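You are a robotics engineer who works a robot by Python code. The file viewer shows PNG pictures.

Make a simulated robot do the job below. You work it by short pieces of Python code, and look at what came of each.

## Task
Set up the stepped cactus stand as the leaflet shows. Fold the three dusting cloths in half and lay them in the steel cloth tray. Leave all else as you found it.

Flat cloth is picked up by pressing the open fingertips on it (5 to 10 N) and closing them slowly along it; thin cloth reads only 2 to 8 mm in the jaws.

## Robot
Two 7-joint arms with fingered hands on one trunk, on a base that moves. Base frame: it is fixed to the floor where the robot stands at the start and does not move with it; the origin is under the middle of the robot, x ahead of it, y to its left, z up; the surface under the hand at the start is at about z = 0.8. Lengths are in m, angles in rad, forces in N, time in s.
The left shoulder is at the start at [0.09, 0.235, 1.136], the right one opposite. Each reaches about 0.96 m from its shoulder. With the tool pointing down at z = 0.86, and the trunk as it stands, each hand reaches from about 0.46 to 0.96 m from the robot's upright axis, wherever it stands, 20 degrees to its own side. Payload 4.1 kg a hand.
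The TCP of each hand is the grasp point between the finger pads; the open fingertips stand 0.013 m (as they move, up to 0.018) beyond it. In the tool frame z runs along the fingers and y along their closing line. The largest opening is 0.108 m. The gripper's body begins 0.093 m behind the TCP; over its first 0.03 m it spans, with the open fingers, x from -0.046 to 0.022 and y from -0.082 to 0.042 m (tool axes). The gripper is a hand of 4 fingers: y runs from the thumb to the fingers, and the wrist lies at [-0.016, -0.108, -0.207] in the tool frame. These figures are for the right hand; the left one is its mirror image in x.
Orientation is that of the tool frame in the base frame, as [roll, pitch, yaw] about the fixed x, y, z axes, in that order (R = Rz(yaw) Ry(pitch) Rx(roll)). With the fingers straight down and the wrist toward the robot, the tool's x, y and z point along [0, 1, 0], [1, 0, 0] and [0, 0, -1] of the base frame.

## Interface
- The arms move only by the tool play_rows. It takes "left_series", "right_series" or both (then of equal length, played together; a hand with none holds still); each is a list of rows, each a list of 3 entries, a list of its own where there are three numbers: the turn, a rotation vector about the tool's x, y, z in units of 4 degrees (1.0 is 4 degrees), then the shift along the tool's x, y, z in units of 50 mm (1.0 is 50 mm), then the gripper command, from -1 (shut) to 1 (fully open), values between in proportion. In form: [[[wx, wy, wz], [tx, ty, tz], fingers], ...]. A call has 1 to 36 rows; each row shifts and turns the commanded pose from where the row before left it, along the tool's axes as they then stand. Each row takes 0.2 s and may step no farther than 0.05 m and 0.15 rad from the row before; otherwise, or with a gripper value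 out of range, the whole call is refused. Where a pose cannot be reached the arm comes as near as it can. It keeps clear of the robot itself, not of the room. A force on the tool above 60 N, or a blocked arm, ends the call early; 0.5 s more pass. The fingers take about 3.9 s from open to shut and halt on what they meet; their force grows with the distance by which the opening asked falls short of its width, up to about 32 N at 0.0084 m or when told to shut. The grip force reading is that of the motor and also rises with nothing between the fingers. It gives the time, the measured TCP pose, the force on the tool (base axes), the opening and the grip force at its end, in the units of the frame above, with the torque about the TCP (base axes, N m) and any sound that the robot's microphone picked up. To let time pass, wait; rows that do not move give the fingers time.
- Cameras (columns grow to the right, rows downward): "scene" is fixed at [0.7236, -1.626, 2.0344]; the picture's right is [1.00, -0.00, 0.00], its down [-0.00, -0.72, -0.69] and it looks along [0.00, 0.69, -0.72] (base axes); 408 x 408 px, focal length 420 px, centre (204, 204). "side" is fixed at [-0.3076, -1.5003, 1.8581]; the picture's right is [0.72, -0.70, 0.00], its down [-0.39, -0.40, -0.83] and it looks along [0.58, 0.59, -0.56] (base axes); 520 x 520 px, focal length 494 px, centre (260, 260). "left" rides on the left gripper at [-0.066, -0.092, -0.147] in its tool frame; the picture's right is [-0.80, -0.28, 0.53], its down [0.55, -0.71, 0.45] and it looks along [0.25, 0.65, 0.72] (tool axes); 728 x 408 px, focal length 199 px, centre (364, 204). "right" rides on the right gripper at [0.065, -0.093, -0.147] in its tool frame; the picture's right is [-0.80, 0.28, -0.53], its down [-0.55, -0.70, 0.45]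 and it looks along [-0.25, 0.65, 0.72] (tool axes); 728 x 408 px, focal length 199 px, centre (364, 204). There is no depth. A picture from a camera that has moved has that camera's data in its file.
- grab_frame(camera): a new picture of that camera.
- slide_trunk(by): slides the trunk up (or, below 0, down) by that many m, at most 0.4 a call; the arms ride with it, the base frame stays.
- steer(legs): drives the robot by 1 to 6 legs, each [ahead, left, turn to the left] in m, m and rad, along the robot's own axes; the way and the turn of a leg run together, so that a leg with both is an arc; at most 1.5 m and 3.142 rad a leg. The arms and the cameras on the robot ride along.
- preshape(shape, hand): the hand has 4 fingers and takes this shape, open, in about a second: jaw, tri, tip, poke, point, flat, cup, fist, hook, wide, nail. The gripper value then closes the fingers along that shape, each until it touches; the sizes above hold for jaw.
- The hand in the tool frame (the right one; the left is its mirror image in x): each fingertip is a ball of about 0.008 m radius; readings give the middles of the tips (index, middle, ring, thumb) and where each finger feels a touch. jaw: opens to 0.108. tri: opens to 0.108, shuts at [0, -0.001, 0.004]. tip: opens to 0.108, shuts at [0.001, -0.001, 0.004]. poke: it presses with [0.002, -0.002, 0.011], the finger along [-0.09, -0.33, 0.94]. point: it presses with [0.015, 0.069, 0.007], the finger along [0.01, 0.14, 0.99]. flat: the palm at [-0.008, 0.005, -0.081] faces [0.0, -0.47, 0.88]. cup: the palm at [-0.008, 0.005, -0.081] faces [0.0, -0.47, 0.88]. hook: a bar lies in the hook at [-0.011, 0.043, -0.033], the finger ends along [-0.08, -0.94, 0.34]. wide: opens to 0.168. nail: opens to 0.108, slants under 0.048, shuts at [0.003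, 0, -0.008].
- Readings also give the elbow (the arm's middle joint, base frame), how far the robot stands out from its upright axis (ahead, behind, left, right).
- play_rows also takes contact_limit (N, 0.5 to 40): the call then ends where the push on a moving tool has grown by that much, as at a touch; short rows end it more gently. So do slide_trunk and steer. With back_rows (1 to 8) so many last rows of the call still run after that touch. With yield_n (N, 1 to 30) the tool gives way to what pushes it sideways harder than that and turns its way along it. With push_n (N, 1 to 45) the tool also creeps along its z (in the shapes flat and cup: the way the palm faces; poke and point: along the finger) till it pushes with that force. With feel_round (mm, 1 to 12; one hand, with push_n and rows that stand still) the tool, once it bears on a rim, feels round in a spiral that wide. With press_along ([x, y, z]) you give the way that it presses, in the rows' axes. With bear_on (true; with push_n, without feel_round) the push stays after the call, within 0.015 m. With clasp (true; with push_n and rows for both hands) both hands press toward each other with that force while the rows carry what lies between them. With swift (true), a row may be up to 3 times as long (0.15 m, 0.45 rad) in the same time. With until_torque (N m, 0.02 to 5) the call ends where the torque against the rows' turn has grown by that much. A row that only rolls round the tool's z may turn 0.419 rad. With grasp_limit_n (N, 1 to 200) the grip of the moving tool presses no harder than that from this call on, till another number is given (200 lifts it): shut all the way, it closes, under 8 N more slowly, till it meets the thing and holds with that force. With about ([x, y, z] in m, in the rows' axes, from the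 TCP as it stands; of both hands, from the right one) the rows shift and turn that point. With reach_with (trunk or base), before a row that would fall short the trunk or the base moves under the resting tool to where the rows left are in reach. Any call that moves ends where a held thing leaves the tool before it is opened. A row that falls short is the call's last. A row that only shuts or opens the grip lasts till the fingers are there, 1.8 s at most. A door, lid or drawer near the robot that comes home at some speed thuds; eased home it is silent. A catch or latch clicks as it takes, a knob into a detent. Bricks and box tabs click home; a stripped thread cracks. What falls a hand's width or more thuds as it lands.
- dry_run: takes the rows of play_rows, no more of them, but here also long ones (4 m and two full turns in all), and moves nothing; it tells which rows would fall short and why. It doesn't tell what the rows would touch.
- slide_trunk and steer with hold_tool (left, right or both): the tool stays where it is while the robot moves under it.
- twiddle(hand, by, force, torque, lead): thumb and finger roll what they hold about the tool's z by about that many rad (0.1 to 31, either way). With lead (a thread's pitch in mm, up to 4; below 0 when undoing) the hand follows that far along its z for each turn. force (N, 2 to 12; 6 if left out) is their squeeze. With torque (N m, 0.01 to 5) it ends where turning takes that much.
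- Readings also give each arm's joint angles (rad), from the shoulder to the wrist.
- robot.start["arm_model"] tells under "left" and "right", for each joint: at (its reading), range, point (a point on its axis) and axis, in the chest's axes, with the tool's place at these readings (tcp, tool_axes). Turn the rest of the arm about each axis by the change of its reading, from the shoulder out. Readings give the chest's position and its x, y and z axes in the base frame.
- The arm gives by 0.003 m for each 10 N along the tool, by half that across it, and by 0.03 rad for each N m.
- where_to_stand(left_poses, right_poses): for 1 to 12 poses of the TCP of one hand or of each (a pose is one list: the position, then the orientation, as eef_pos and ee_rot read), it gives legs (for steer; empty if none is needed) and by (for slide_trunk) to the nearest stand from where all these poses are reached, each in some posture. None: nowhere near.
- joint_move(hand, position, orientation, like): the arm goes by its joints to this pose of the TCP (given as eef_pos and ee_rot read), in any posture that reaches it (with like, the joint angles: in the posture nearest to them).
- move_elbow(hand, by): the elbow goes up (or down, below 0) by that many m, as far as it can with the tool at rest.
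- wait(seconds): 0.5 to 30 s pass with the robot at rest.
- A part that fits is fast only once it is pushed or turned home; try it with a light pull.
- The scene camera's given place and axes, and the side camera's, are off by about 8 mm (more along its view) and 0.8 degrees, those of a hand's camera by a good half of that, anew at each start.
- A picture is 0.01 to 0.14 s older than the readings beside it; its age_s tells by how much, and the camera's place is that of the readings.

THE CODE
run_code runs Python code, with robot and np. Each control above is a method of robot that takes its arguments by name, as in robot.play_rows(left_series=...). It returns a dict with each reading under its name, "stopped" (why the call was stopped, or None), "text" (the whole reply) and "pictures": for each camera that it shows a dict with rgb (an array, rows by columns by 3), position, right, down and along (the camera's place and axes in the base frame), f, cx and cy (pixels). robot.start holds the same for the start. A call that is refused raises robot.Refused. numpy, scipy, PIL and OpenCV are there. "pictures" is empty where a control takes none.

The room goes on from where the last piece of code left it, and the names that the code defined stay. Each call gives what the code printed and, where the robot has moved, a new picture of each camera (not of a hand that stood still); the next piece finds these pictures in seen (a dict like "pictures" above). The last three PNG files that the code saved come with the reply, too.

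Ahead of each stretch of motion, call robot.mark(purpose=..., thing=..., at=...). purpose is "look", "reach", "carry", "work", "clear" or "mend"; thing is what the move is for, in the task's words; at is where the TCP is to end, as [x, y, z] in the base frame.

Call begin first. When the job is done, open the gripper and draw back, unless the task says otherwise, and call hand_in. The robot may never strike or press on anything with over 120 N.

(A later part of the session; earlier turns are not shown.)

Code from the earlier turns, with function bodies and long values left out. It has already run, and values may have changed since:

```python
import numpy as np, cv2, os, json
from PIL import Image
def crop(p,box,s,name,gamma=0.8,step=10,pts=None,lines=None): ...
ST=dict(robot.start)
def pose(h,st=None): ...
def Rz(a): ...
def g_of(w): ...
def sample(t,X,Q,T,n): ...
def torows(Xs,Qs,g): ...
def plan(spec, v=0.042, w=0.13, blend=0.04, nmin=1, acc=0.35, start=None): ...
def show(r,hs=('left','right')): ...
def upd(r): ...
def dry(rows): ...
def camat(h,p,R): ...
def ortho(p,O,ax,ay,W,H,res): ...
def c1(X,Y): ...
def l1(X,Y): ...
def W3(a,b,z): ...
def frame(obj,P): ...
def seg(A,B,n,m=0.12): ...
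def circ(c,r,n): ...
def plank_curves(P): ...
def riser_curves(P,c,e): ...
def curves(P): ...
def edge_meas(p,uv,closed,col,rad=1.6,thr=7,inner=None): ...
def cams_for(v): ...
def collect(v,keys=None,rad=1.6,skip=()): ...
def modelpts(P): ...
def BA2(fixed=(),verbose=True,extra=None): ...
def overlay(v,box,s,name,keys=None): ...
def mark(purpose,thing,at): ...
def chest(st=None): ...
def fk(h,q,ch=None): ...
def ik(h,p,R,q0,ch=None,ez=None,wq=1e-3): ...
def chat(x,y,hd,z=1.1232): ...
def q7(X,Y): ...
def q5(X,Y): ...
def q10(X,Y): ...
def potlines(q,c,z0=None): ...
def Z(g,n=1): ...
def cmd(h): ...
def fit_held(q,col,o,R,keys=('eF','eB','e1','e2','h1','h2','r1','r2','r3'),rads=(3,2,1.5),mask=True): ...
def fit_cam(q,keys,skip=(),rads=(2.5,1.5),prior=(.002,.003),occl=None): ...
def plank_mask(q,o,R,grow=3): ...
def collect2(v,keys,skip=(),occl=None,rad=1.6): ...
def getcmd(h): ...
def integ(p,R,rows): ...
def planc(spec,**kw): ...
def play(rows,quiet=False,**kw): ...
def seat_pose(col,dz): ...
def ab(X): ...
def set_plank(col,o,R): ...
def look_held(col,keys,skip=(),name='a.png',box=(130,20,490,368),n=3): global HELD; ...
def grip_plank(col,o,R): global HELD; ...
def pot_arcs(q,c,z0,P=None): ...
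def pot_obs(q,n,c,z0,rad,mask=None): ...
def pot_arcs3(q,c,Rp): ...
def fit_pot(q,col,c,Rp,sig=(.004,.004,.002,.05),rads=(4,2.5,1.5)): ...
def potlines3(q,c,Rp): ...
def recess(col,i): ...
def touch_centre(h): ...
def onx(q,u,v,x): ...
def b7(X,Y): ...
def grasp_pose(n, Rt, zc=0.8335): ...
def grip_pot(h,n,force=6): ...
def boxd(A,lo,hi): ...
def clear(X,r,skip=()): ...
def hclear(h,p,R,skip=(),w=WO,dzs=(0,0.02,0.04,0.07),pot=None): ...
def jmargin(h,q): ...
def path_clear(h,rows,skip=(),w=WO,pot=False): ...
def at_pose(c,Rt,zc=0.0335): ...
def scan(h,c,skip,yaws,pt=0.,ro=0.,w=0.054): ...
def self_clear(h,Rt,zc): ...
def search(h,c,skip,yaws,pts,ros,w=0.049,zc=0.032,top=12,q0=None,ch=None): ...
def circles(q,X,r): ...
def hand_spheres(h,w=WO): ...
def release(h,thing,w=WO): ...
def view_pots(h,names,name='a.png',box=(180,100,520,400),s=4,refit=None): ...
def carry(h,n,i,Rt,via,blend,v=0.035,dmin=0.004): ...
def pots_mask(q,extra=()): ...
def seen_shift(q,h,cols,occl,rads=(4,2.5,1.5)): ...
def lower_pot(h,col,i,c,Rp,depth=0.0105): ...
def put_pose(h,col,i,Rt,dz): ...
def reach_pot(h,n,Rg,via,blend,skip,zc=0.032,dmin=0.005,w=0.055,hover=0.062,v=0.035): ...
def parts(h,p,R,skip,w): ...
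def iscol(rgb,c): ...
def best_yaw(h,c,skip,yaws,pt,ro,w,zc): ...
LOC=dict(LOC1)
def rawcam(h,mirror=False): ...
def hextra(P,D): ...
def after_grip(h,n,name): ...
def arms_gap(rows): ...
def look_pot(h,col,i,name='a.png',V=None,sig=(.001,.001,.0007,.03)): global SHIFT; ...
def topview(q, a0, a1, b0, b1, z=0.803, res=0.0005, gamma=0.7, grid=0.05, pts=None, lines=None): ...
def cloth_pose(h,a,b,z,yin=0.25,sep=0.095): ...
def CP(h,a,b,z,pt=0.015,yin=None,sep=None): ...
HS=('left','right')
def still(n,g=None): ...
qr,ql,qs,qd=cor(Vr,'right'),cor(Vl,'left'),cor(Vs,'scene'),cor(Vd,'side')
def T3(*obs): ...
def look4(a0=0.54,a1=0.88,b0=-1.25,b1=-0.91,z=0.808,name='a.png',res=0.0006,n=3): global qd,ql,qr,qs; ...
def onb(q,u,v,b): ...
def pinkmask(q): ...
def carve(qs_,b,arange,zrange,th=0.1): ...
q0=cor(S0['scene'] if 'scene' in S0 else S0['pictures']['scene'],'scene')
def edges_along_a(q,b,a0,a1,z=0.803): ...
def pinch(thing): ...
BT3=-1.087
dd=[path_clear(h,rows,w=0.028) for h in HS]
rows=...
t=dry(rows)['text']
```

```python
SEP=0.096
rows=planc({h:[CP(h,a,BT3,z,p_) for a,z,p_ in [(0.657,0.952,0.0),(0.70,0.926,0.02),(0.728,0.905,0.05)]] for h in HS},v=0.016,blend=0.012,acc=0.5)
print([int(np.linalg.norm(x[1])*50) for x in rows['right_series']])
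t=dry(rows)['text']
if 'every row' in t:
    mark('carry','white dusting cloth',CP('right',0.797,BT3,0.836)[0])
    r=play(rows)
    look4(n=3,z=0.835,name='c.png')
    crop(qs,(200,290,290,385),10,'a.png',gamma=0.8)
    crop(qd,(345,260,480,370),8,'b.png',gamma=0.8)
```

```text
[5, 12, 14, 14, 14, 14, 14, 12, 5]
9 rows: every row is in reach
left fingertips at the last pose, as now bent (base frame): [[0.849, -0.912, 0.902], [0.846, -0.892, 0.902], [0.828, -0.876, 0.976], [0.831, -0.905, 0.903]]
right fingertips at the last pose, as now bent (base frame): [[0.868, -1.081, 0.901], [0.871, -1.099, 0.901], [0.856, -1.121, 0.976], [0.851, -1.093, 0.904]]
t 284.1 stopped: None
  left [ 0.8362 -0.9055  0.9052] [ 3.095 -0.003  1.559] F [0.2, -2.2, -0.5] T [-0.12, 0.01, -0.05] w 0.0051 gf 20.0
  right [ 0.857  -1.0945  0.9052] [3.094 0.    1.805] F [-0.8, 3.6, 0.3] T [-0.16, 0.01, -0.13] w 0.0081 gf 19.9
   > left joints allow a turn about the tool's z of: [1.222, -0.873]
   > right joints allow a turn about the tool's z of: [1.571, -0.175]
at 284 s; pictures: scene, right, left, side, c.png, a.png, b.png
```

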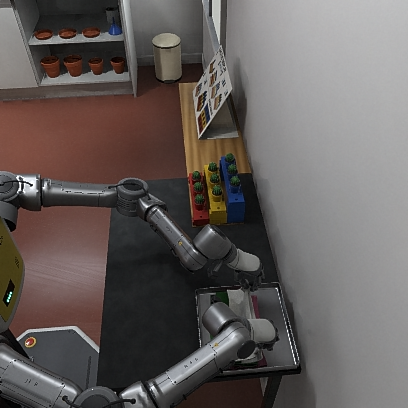

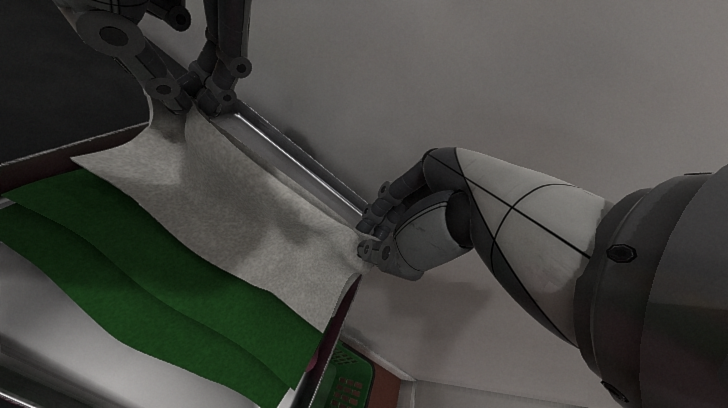

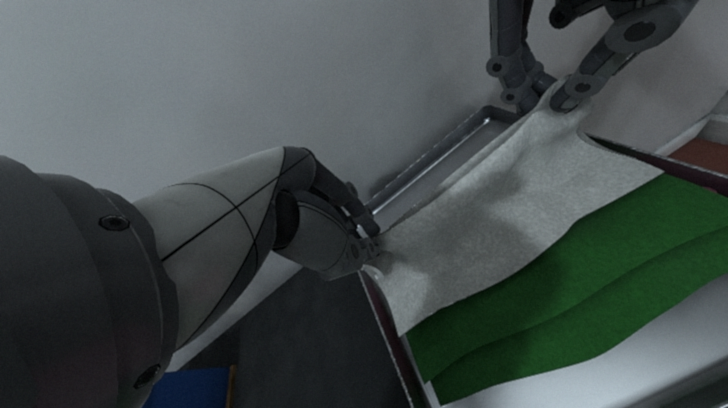

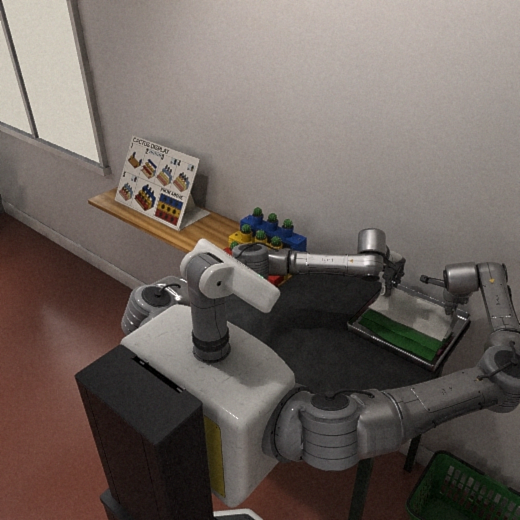

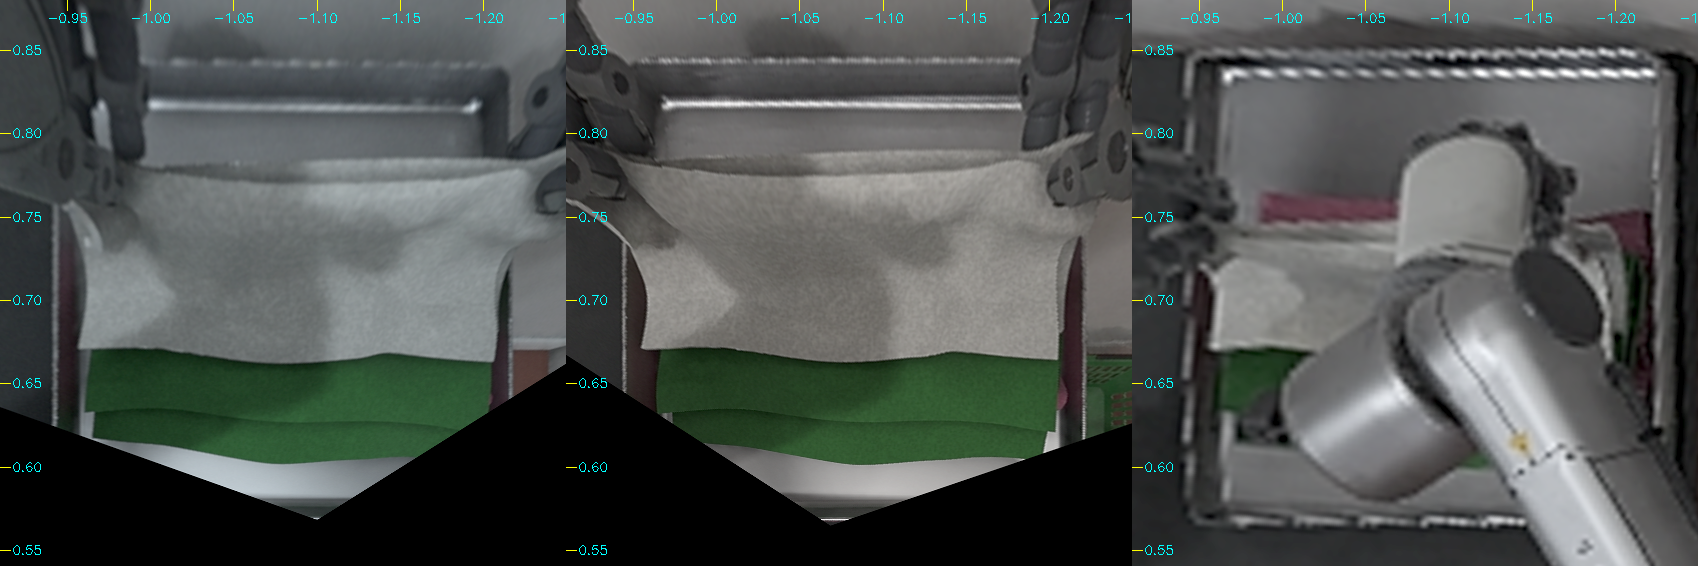

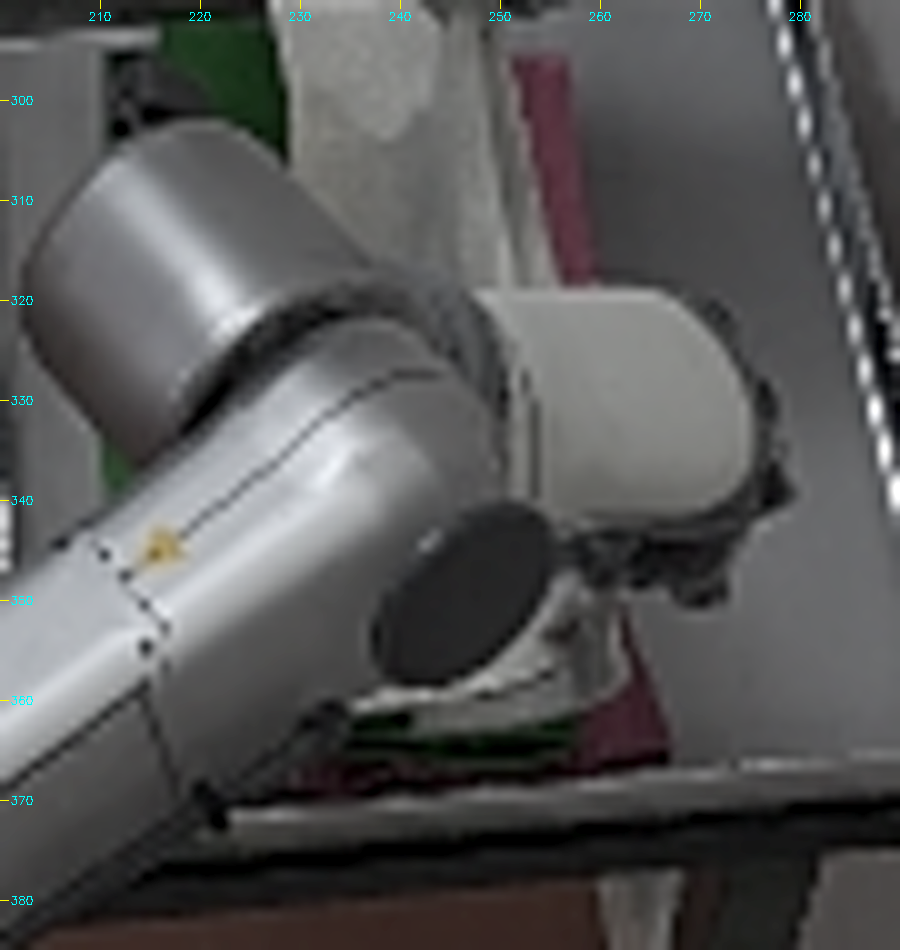

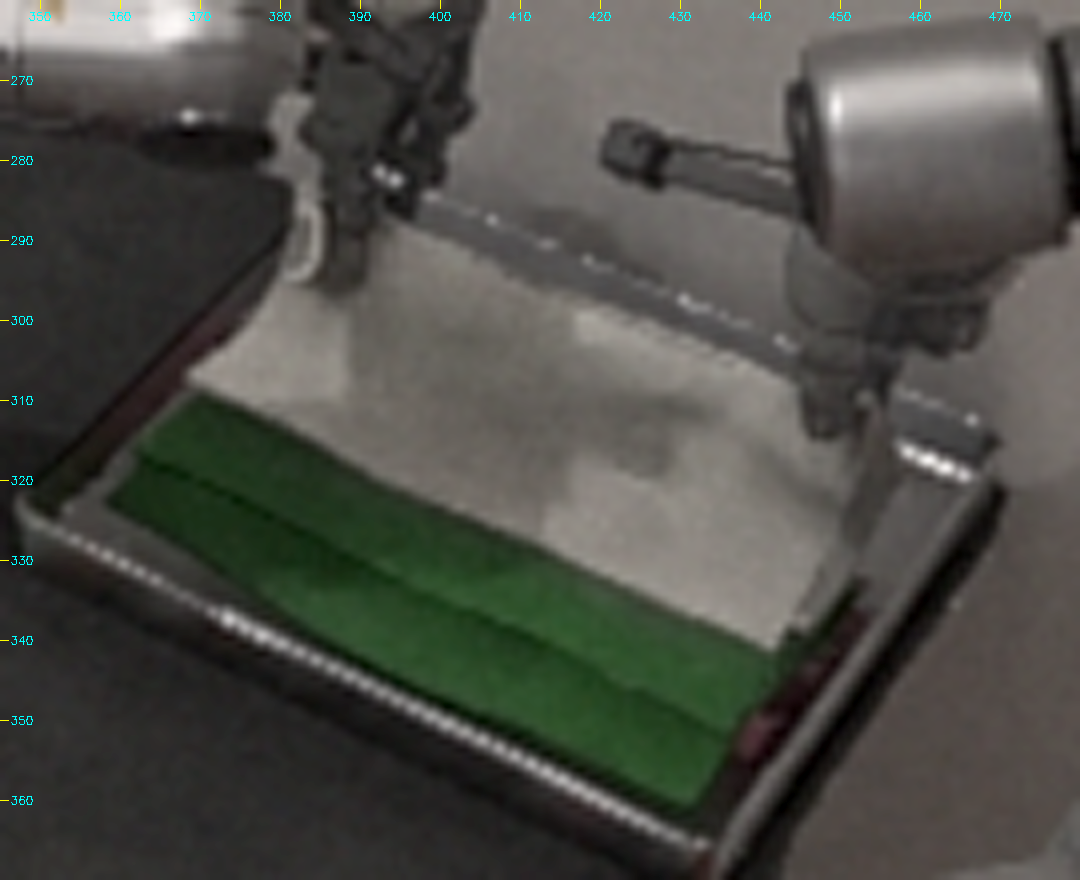

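```python
rows=planc({h:[CP(h,a,BT3,z,p_) for a,z,p_ in [(0.768,0.872,0.12),(0.795,0.842,0.17)]] for h in HS},v=0.016,blend=0.015,acc=0.4)
t=dry(rows)['text']; dd=[path_clear(h,rows,w=0.026) for h in HS]
if 'every row' in t and min(dd)>0.006:
    r=play(rows)
    look4(n=3,z=0.835,name='c.png')
    crop(qr,(270,200,440,408),5,'a.png',step=20,gamma=0.6)
    crop(qd,(345,270,480,370),8,'b.png',gamma=0.8)
```

```text
8 rows: every row is in reach
left fingertips at the last pose, as now bent (base frame): [[0.915, -0.904, 0.84], [0.913, -0.884, 0.84], [0.886, -0.868, 0.911], [0.897, -0.897, 0.839]]
right fingertips at the last pose, as now bent (base frame): [[0.934, -1.073, 0.84], [0.938, -1.092, 0.84], [0.914, -1.116, 0.911], [0.918, -1.085, 0.84]]
path clearance (0.0093, 'wall', 7)
path clearance (0.0093, 'wall', 7)
t 286.2 stopped: None
  left [ 0.9031 -0.8979  0.842 ] [ 2.971 -0.004  1.561] F [-0.2, -1.8, -0.2] T [-0.11, -0.07, -0.14] w 0.0053 gf 19.8
  right [ 0.9243 -1.0874  0.8421] [2.976 0.002 1.806] F [0.0, 3.5, 1.0] T [0.0, 0.26, -0.07] w 0.0081 gf 20.4
   > left joints allow a turn about the tool's z of: [0.524, -0.524]
   > right joints allow a turn about the tool's z of: [1.222, 0.0]
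at 286 s; pictures: scene, right, left, side, c.png, a.png, b.png
```

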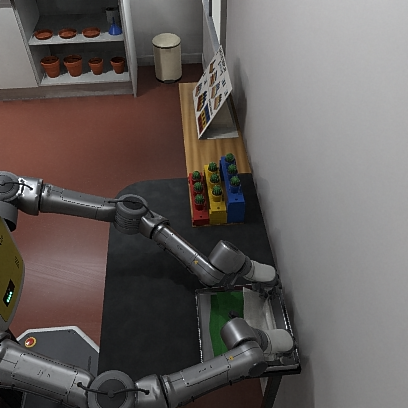

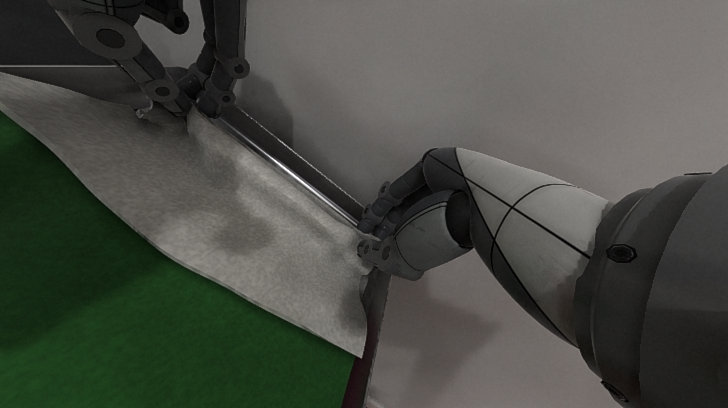

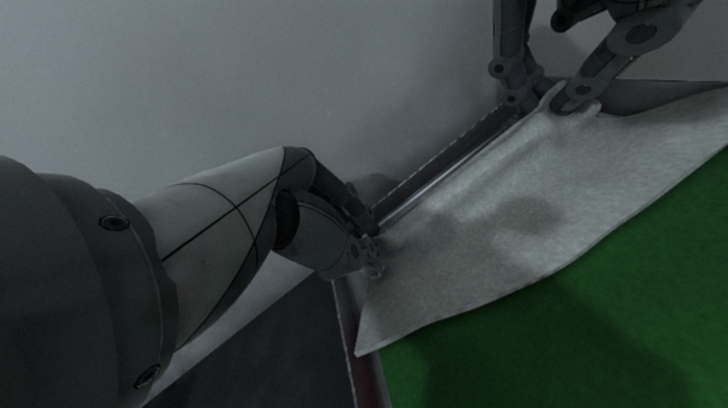

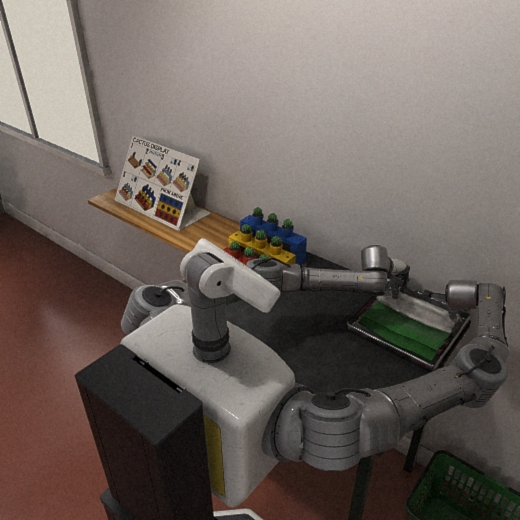

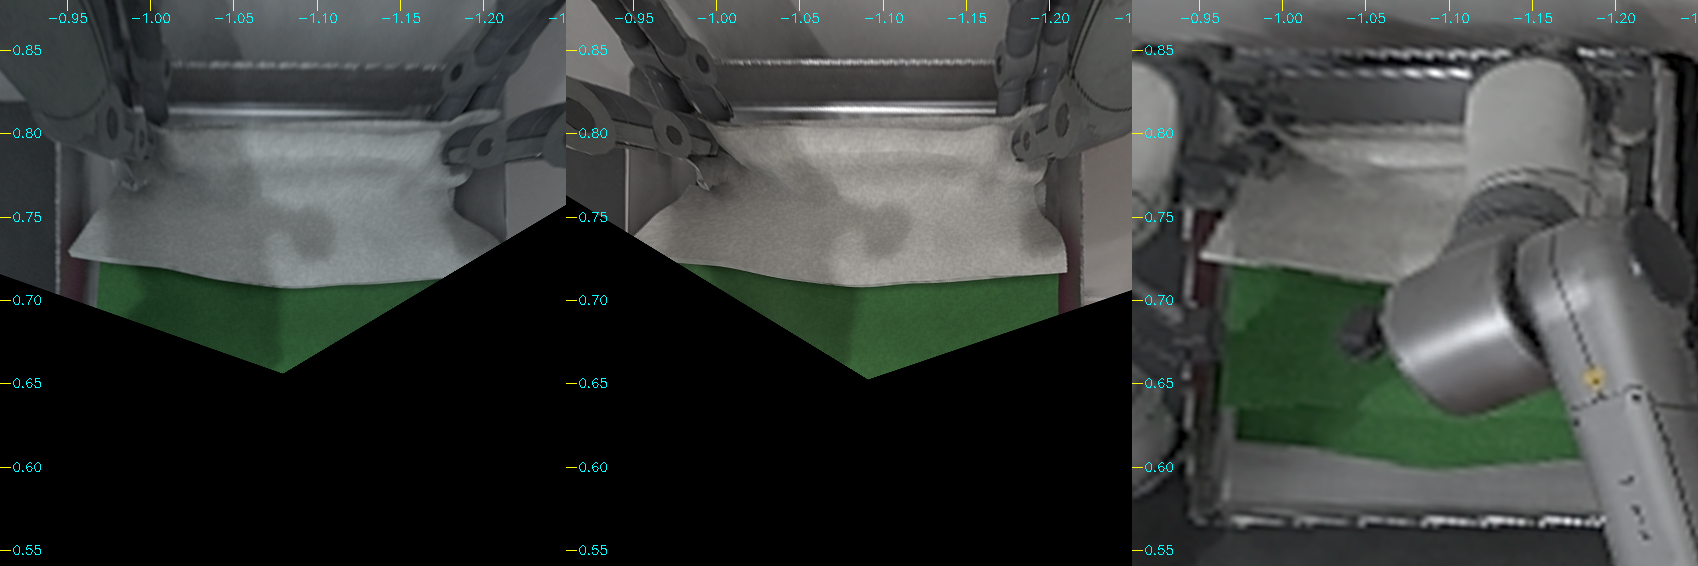

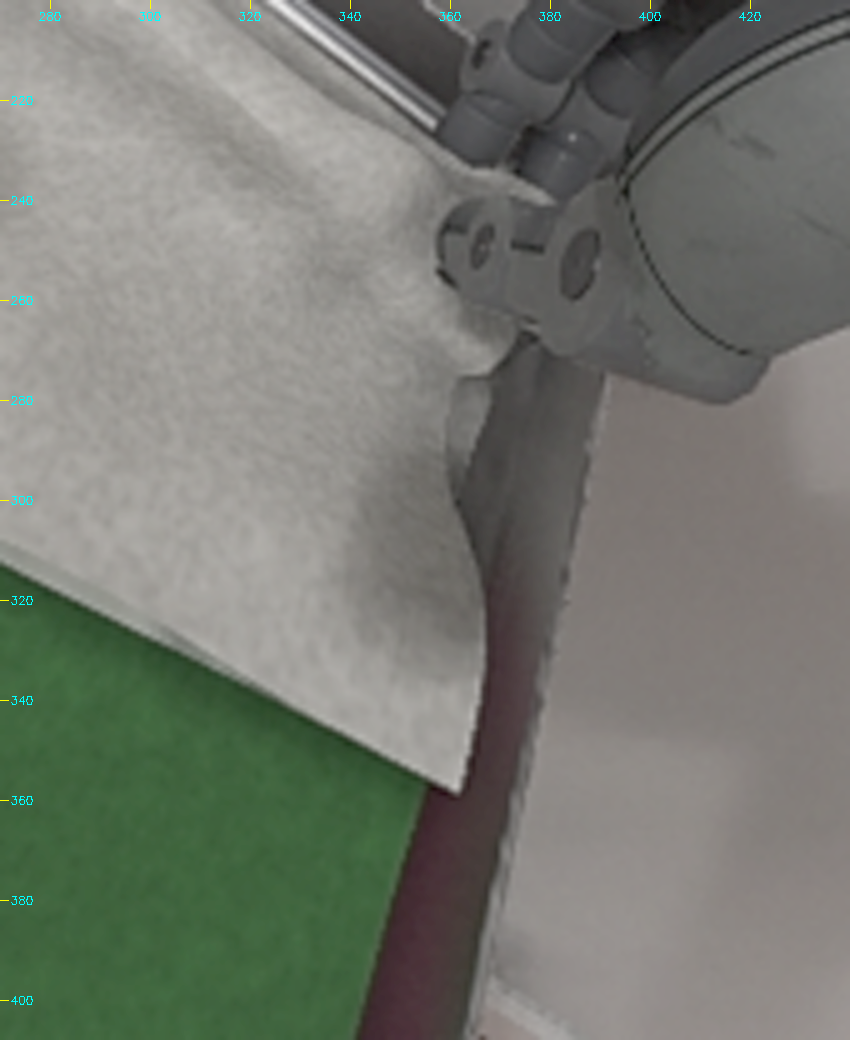

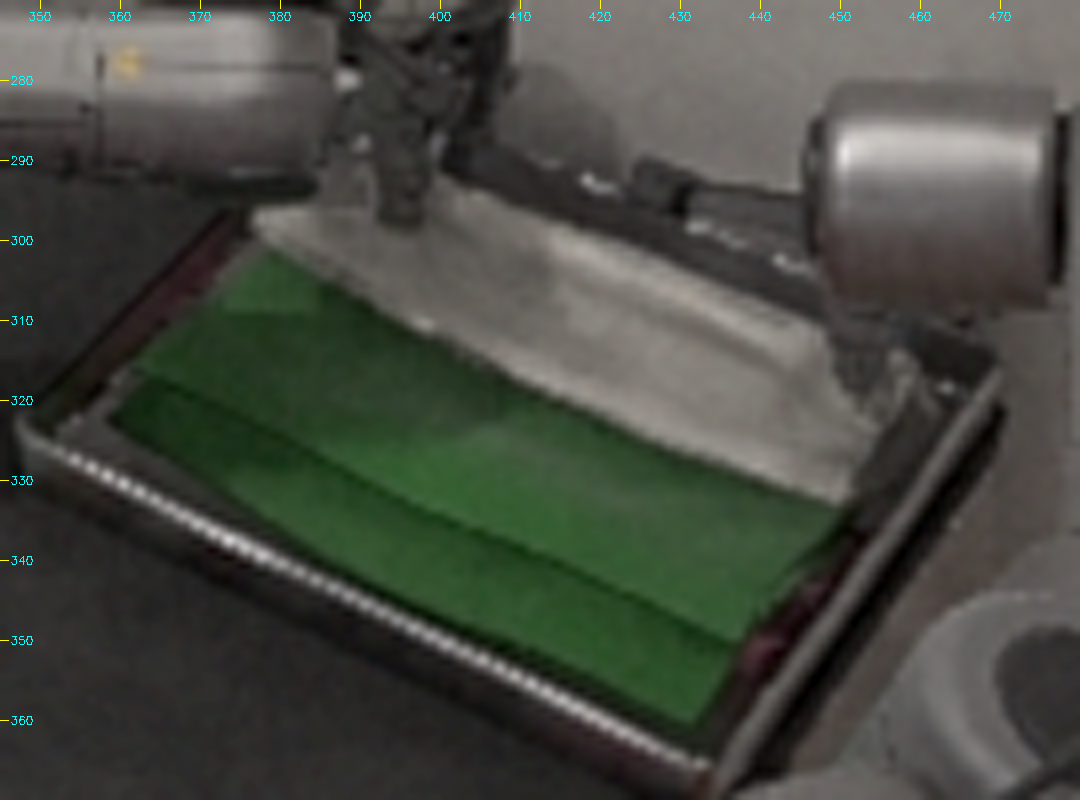

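```python
mark('clear','white dusting cloth',CP('right',0.77,BT3,0.93)[0])
r=play(still(1,g_of(0.03)),quiet=True)
spec={h:[CP(h,0.795,BT3,0.885,0.2),CP(h,0.74,BT3+0.02,0.95,0.15),CP(h,0.60,BT3+0.09,0.985,0.05)] for h in HS}
rows=planc(spec,v=0.035,blend=[0.02,0.04],acc=0.2)
look4(n=2,z=0.825,name='a.png')
print([int(np.linalg.norm(x[1])*50) for x in rows['right_series']])
t=dry(rows)['text']; dd=[path_clear(h,rows,w=0.03) for h in HS]
show(r)
```

```text
[8, 15, 21, 28, 34, 34, 34, 34, 28, 22, 15, 8]
12 rows: every row is in reach
left fingertips at the last pose, as now bent (base frame): [[0.721, -0.838, 0.982], [0.721, -0.819, 0.982], [0.687, -0.801, 1.044], [0.674, -0.826, 0.981]]
right fingertips at the last pose, as now bent (base frame): [[0.74, -1.004, 0.982], [0.744, -1.022, 0.982], [0.716, -1.047, 1.044], [0.697, -1.025, 0.981]]
path clearance (0.0093, 'wall', 0)
path clearance (0.0093, 'wall', 0)
t 288.2 stopped: None
  left [ 0.9024 -0.8949  0.8415] [ 2.969 -0.005  1.563] F [-1.5, 0.0, -0.9] T [0.11, -0.35, 0.02] w 0.031 gf 0.1
  right [ 0.9233 -1.0857  0.842 ] [2.974 0.003 1.806] F [0.9, 0.7, -0.7] T [-0.04, 0.12, -0.1] w 0.0299 gf 0.0
   > left joints allow a turn about the tool's z of: [0.524, -0.524]
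   > right joints allow a turn about the tool's z of: [1.222, 0.0]
at 288 s; pictures: scene, right, left, side, a.png
```

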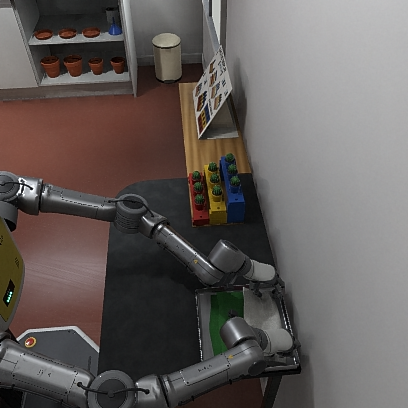

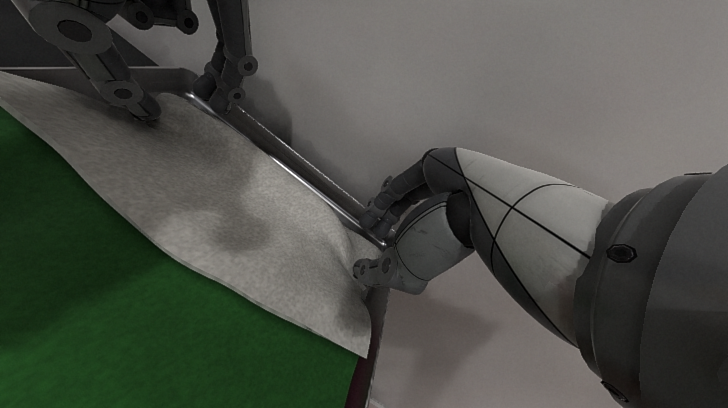

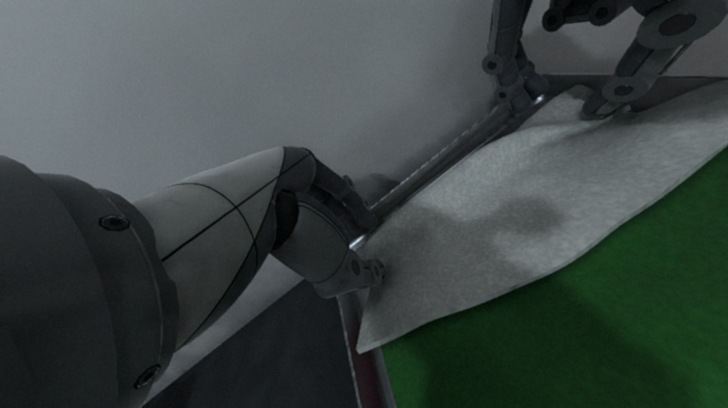

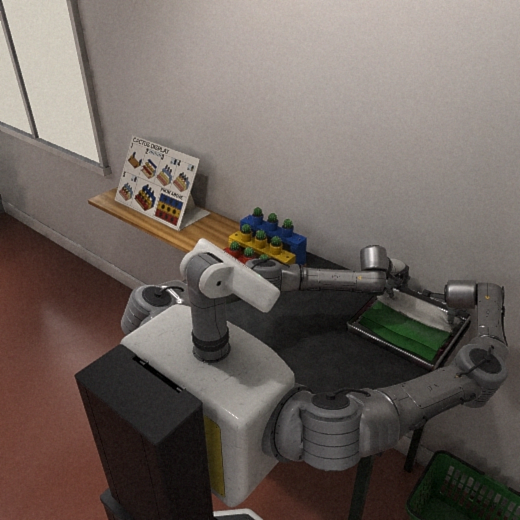

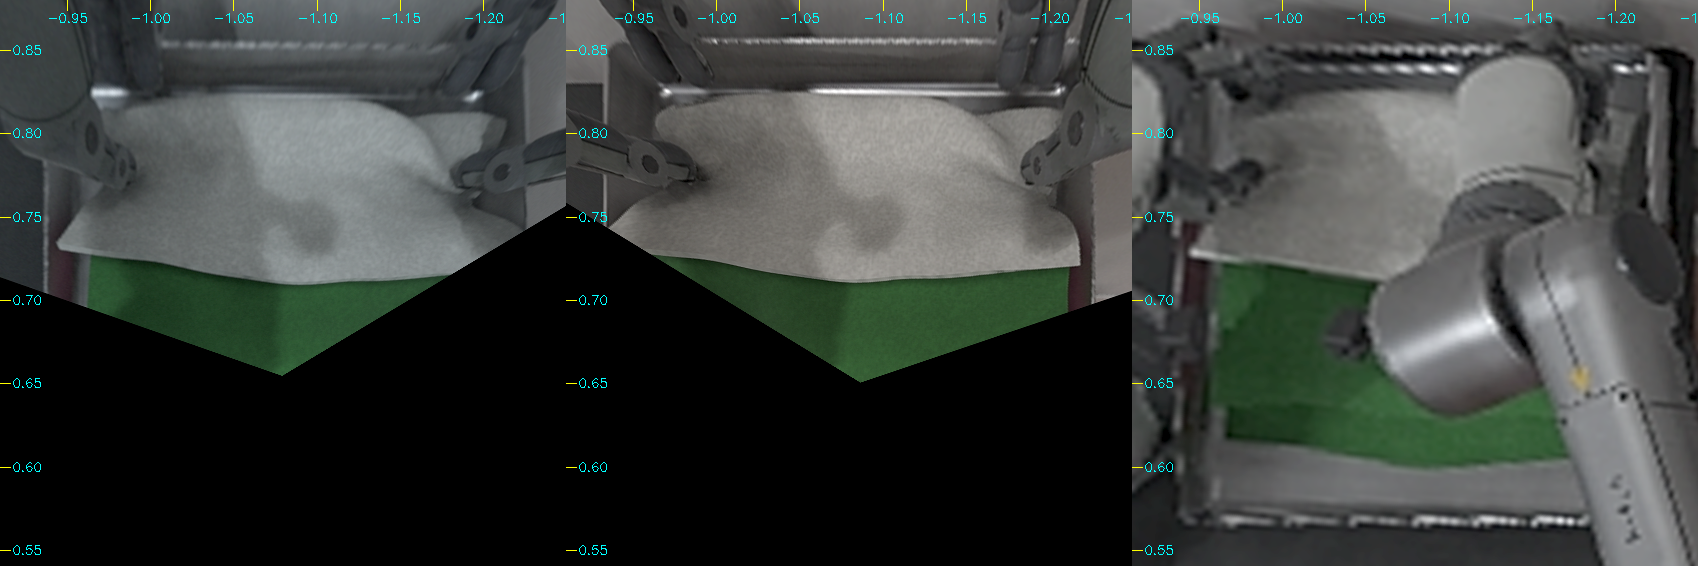

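```python
SEP=0.105
spec={h:[CP(h,0.795,BT3,0.885,0.2,sep=0.096),CP(h,0.73,BT3,0.955,0.17,sep=0.1),CP(h,0.52,BT3+0.02,0.985,0.1)+(1.0,)] for h in HS}
rows=planc(spec,v=0.035,blend=[0.02,0.04],acc=0.2)
t=dry(rows)['text']; dd=[path_clear(h,rows,w=0.03) for h in HS]
if 'every row' in t:
    mark('clear','white dusting cloth',CP('right',0.52,BT3+0.02,0.985)[0])
    r=play(rows)
    look4(n=5,z=0.82,name='a.png')
    crop(qs,(190,275,305,385),10,'b.png',gamma=0.7)
    crop(qd,(340,270,480,375),8,'c.png',gamma=0.7)
```

```text
14 rows: every row is in reach
left fingertips at the last pose, as now bent (base frame): [[0.649, -0.907, 0.983], [0.649, -0.888, 0.983], [0.612, -0.87, 1.043], [0.602, -0.896, 0.98]]
right fingertips at the last pose, as now bent (base frame): [[0.67, -1.092, 0.983], [0.674, -1.109, 0.983], [0.643, -1.135, 1.044], [0.626, -1.112, 0.98]]
path clearance (0.0093, 'wall', 0)
path clearance (0.0093, 'wall', 0)
t 292.0 stopped: None
  left [ 0.6256 -0.8971  0.9847] [ 3.047 -0.004  1.566] F [0.8, 0.2, -1.8] T [-0.01, -0.04, -0.1] w 0.1056 gf 0.1
  right [ 0.6494 -1.1055  0.9852] [3.044 0.002 1.803] F [0.6, 0.5, 0.1] T [-0.05, 0.13, -0.14] w 0.1047 gf 0.1
   > left joints allow a turn about the tool's z of: [4.363, -2.094]
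   > right joints allow a turn about the tool's z of: [5.585, -0.524]
at 292 s; pictures: scene, right, left, side, a.png, b.png, c.png
```

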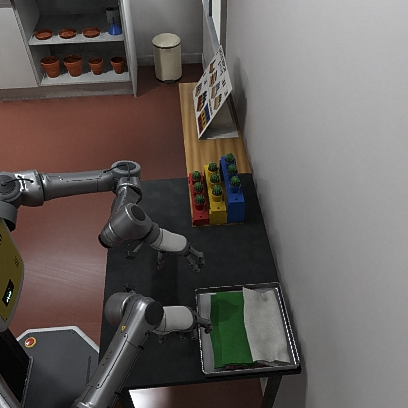

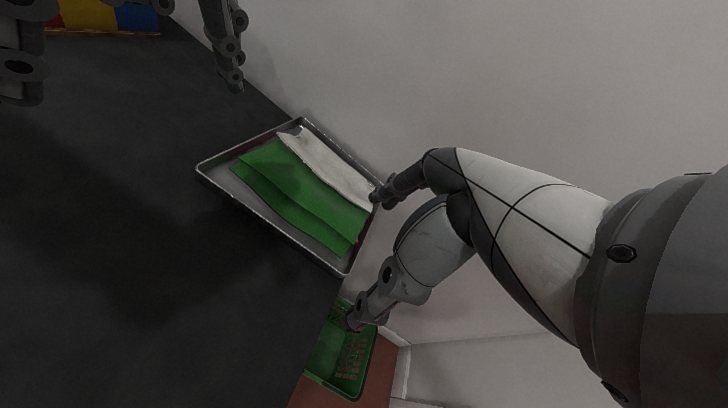

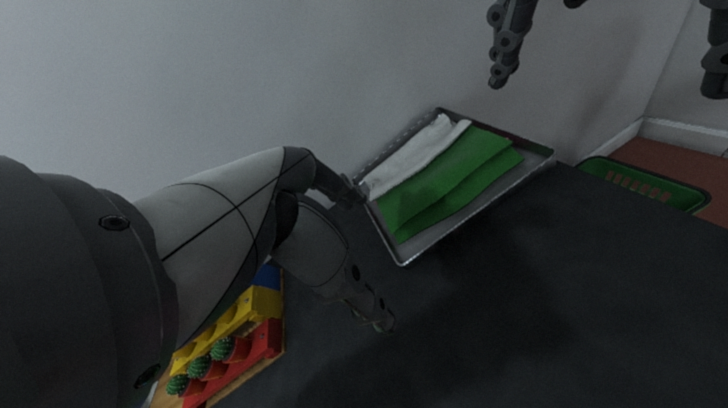

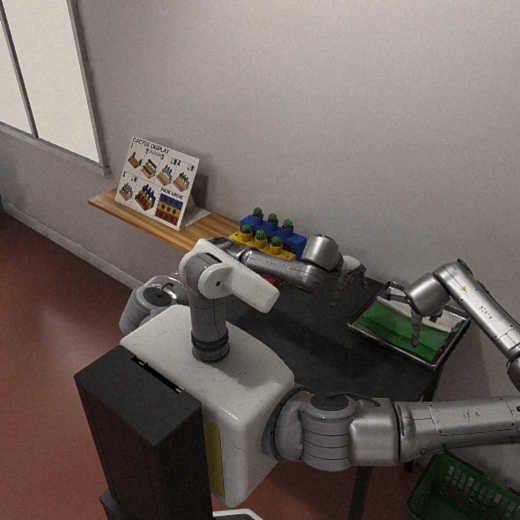

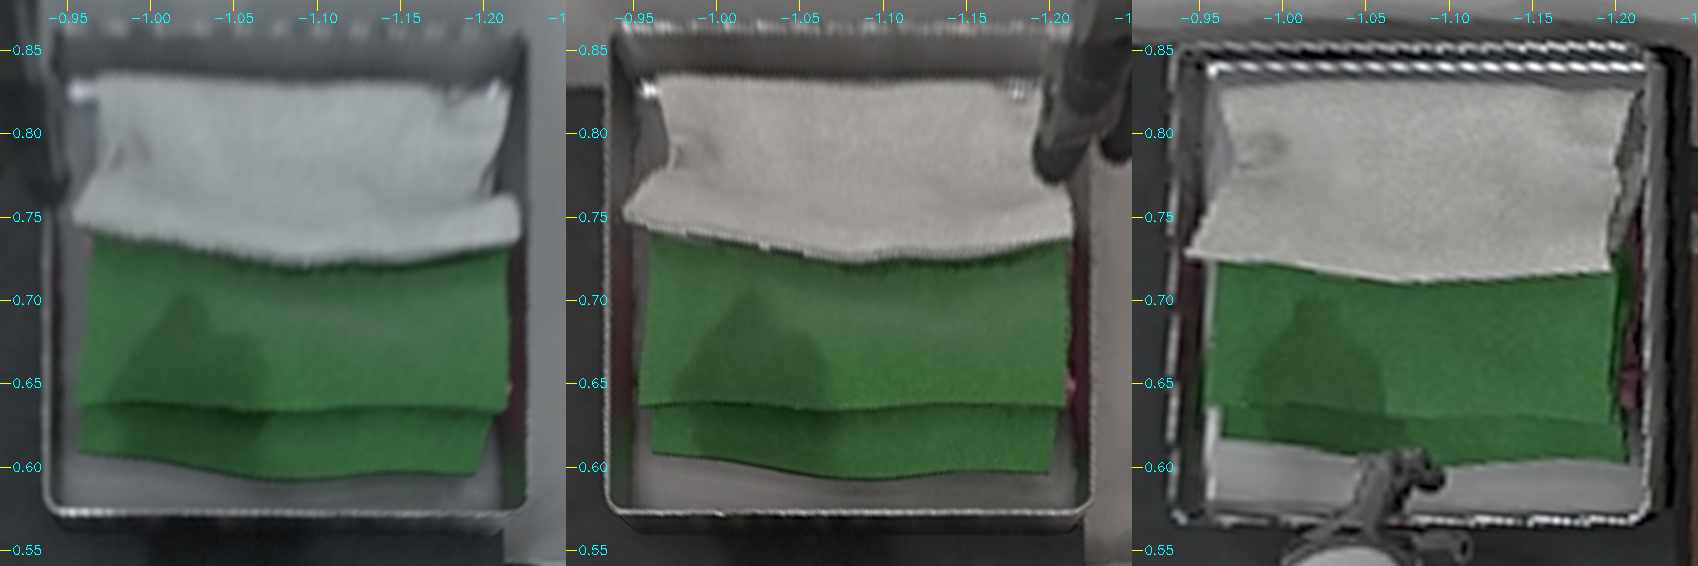

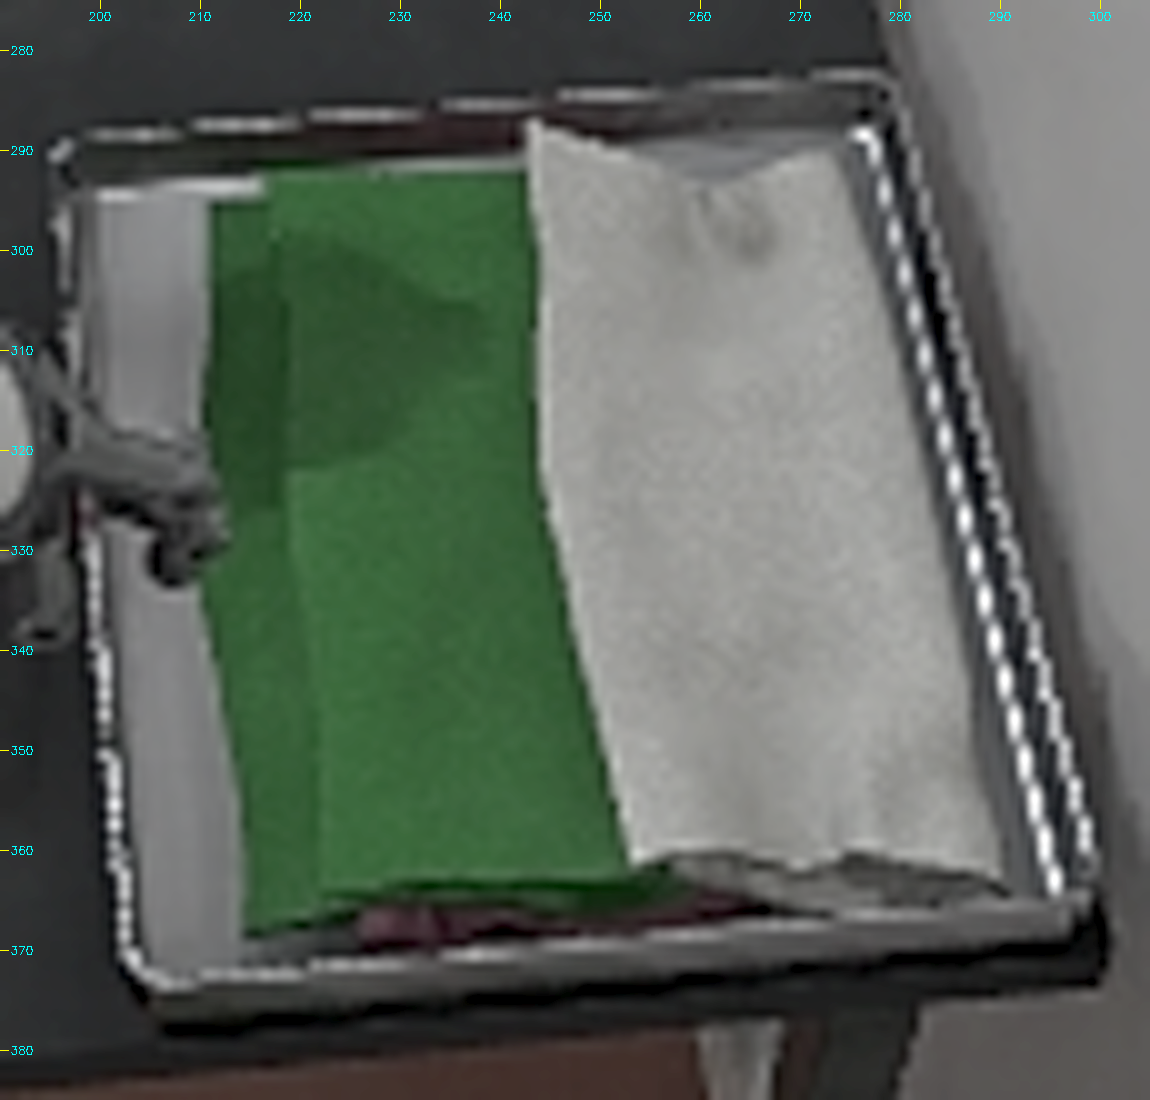

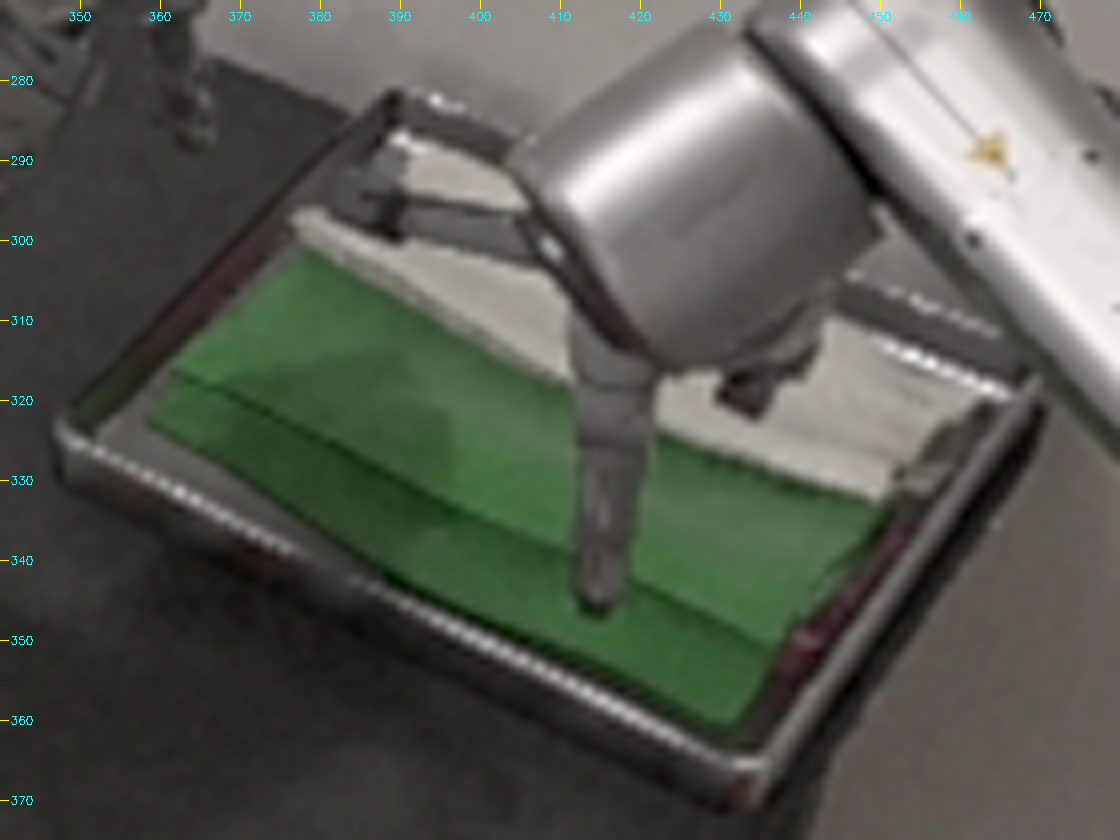

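```python
look4(n=6,z=0.82,name='c.png')
A=cv2.resize(np.hstack([q0['rgb'],qs['rgb']]),None,fx=2,fy=2,interpolation=cv2.INTER_CUBIC)
Image.fromarray(A).save('a.png')
crop(qs,(170,135,270,235),8,'b.png',lines=sum([potlines3(qs,LOC[n],np.eye(3))[:1] for n in LOC],[]))
crop(ql,(150,240,310,408),6,'c.png',step=20,gamma=0.6,lines=sum([potlines3(ql,LOC[n],np.eye(3)) for n in ('R1','R2','R3')],[]))
print(ST['left_gripper_width'],ST['right_gripper_width'],[ab(pose(h)[0]) for h in HS])
```

```text
0.1056 0.1047 [array([ 0.5205, -0.9619,  0.9847]), array([ 0.5206, -1.1717,  0.9852])]
at 292 s; pictures: a.png, b.png, c.png
```

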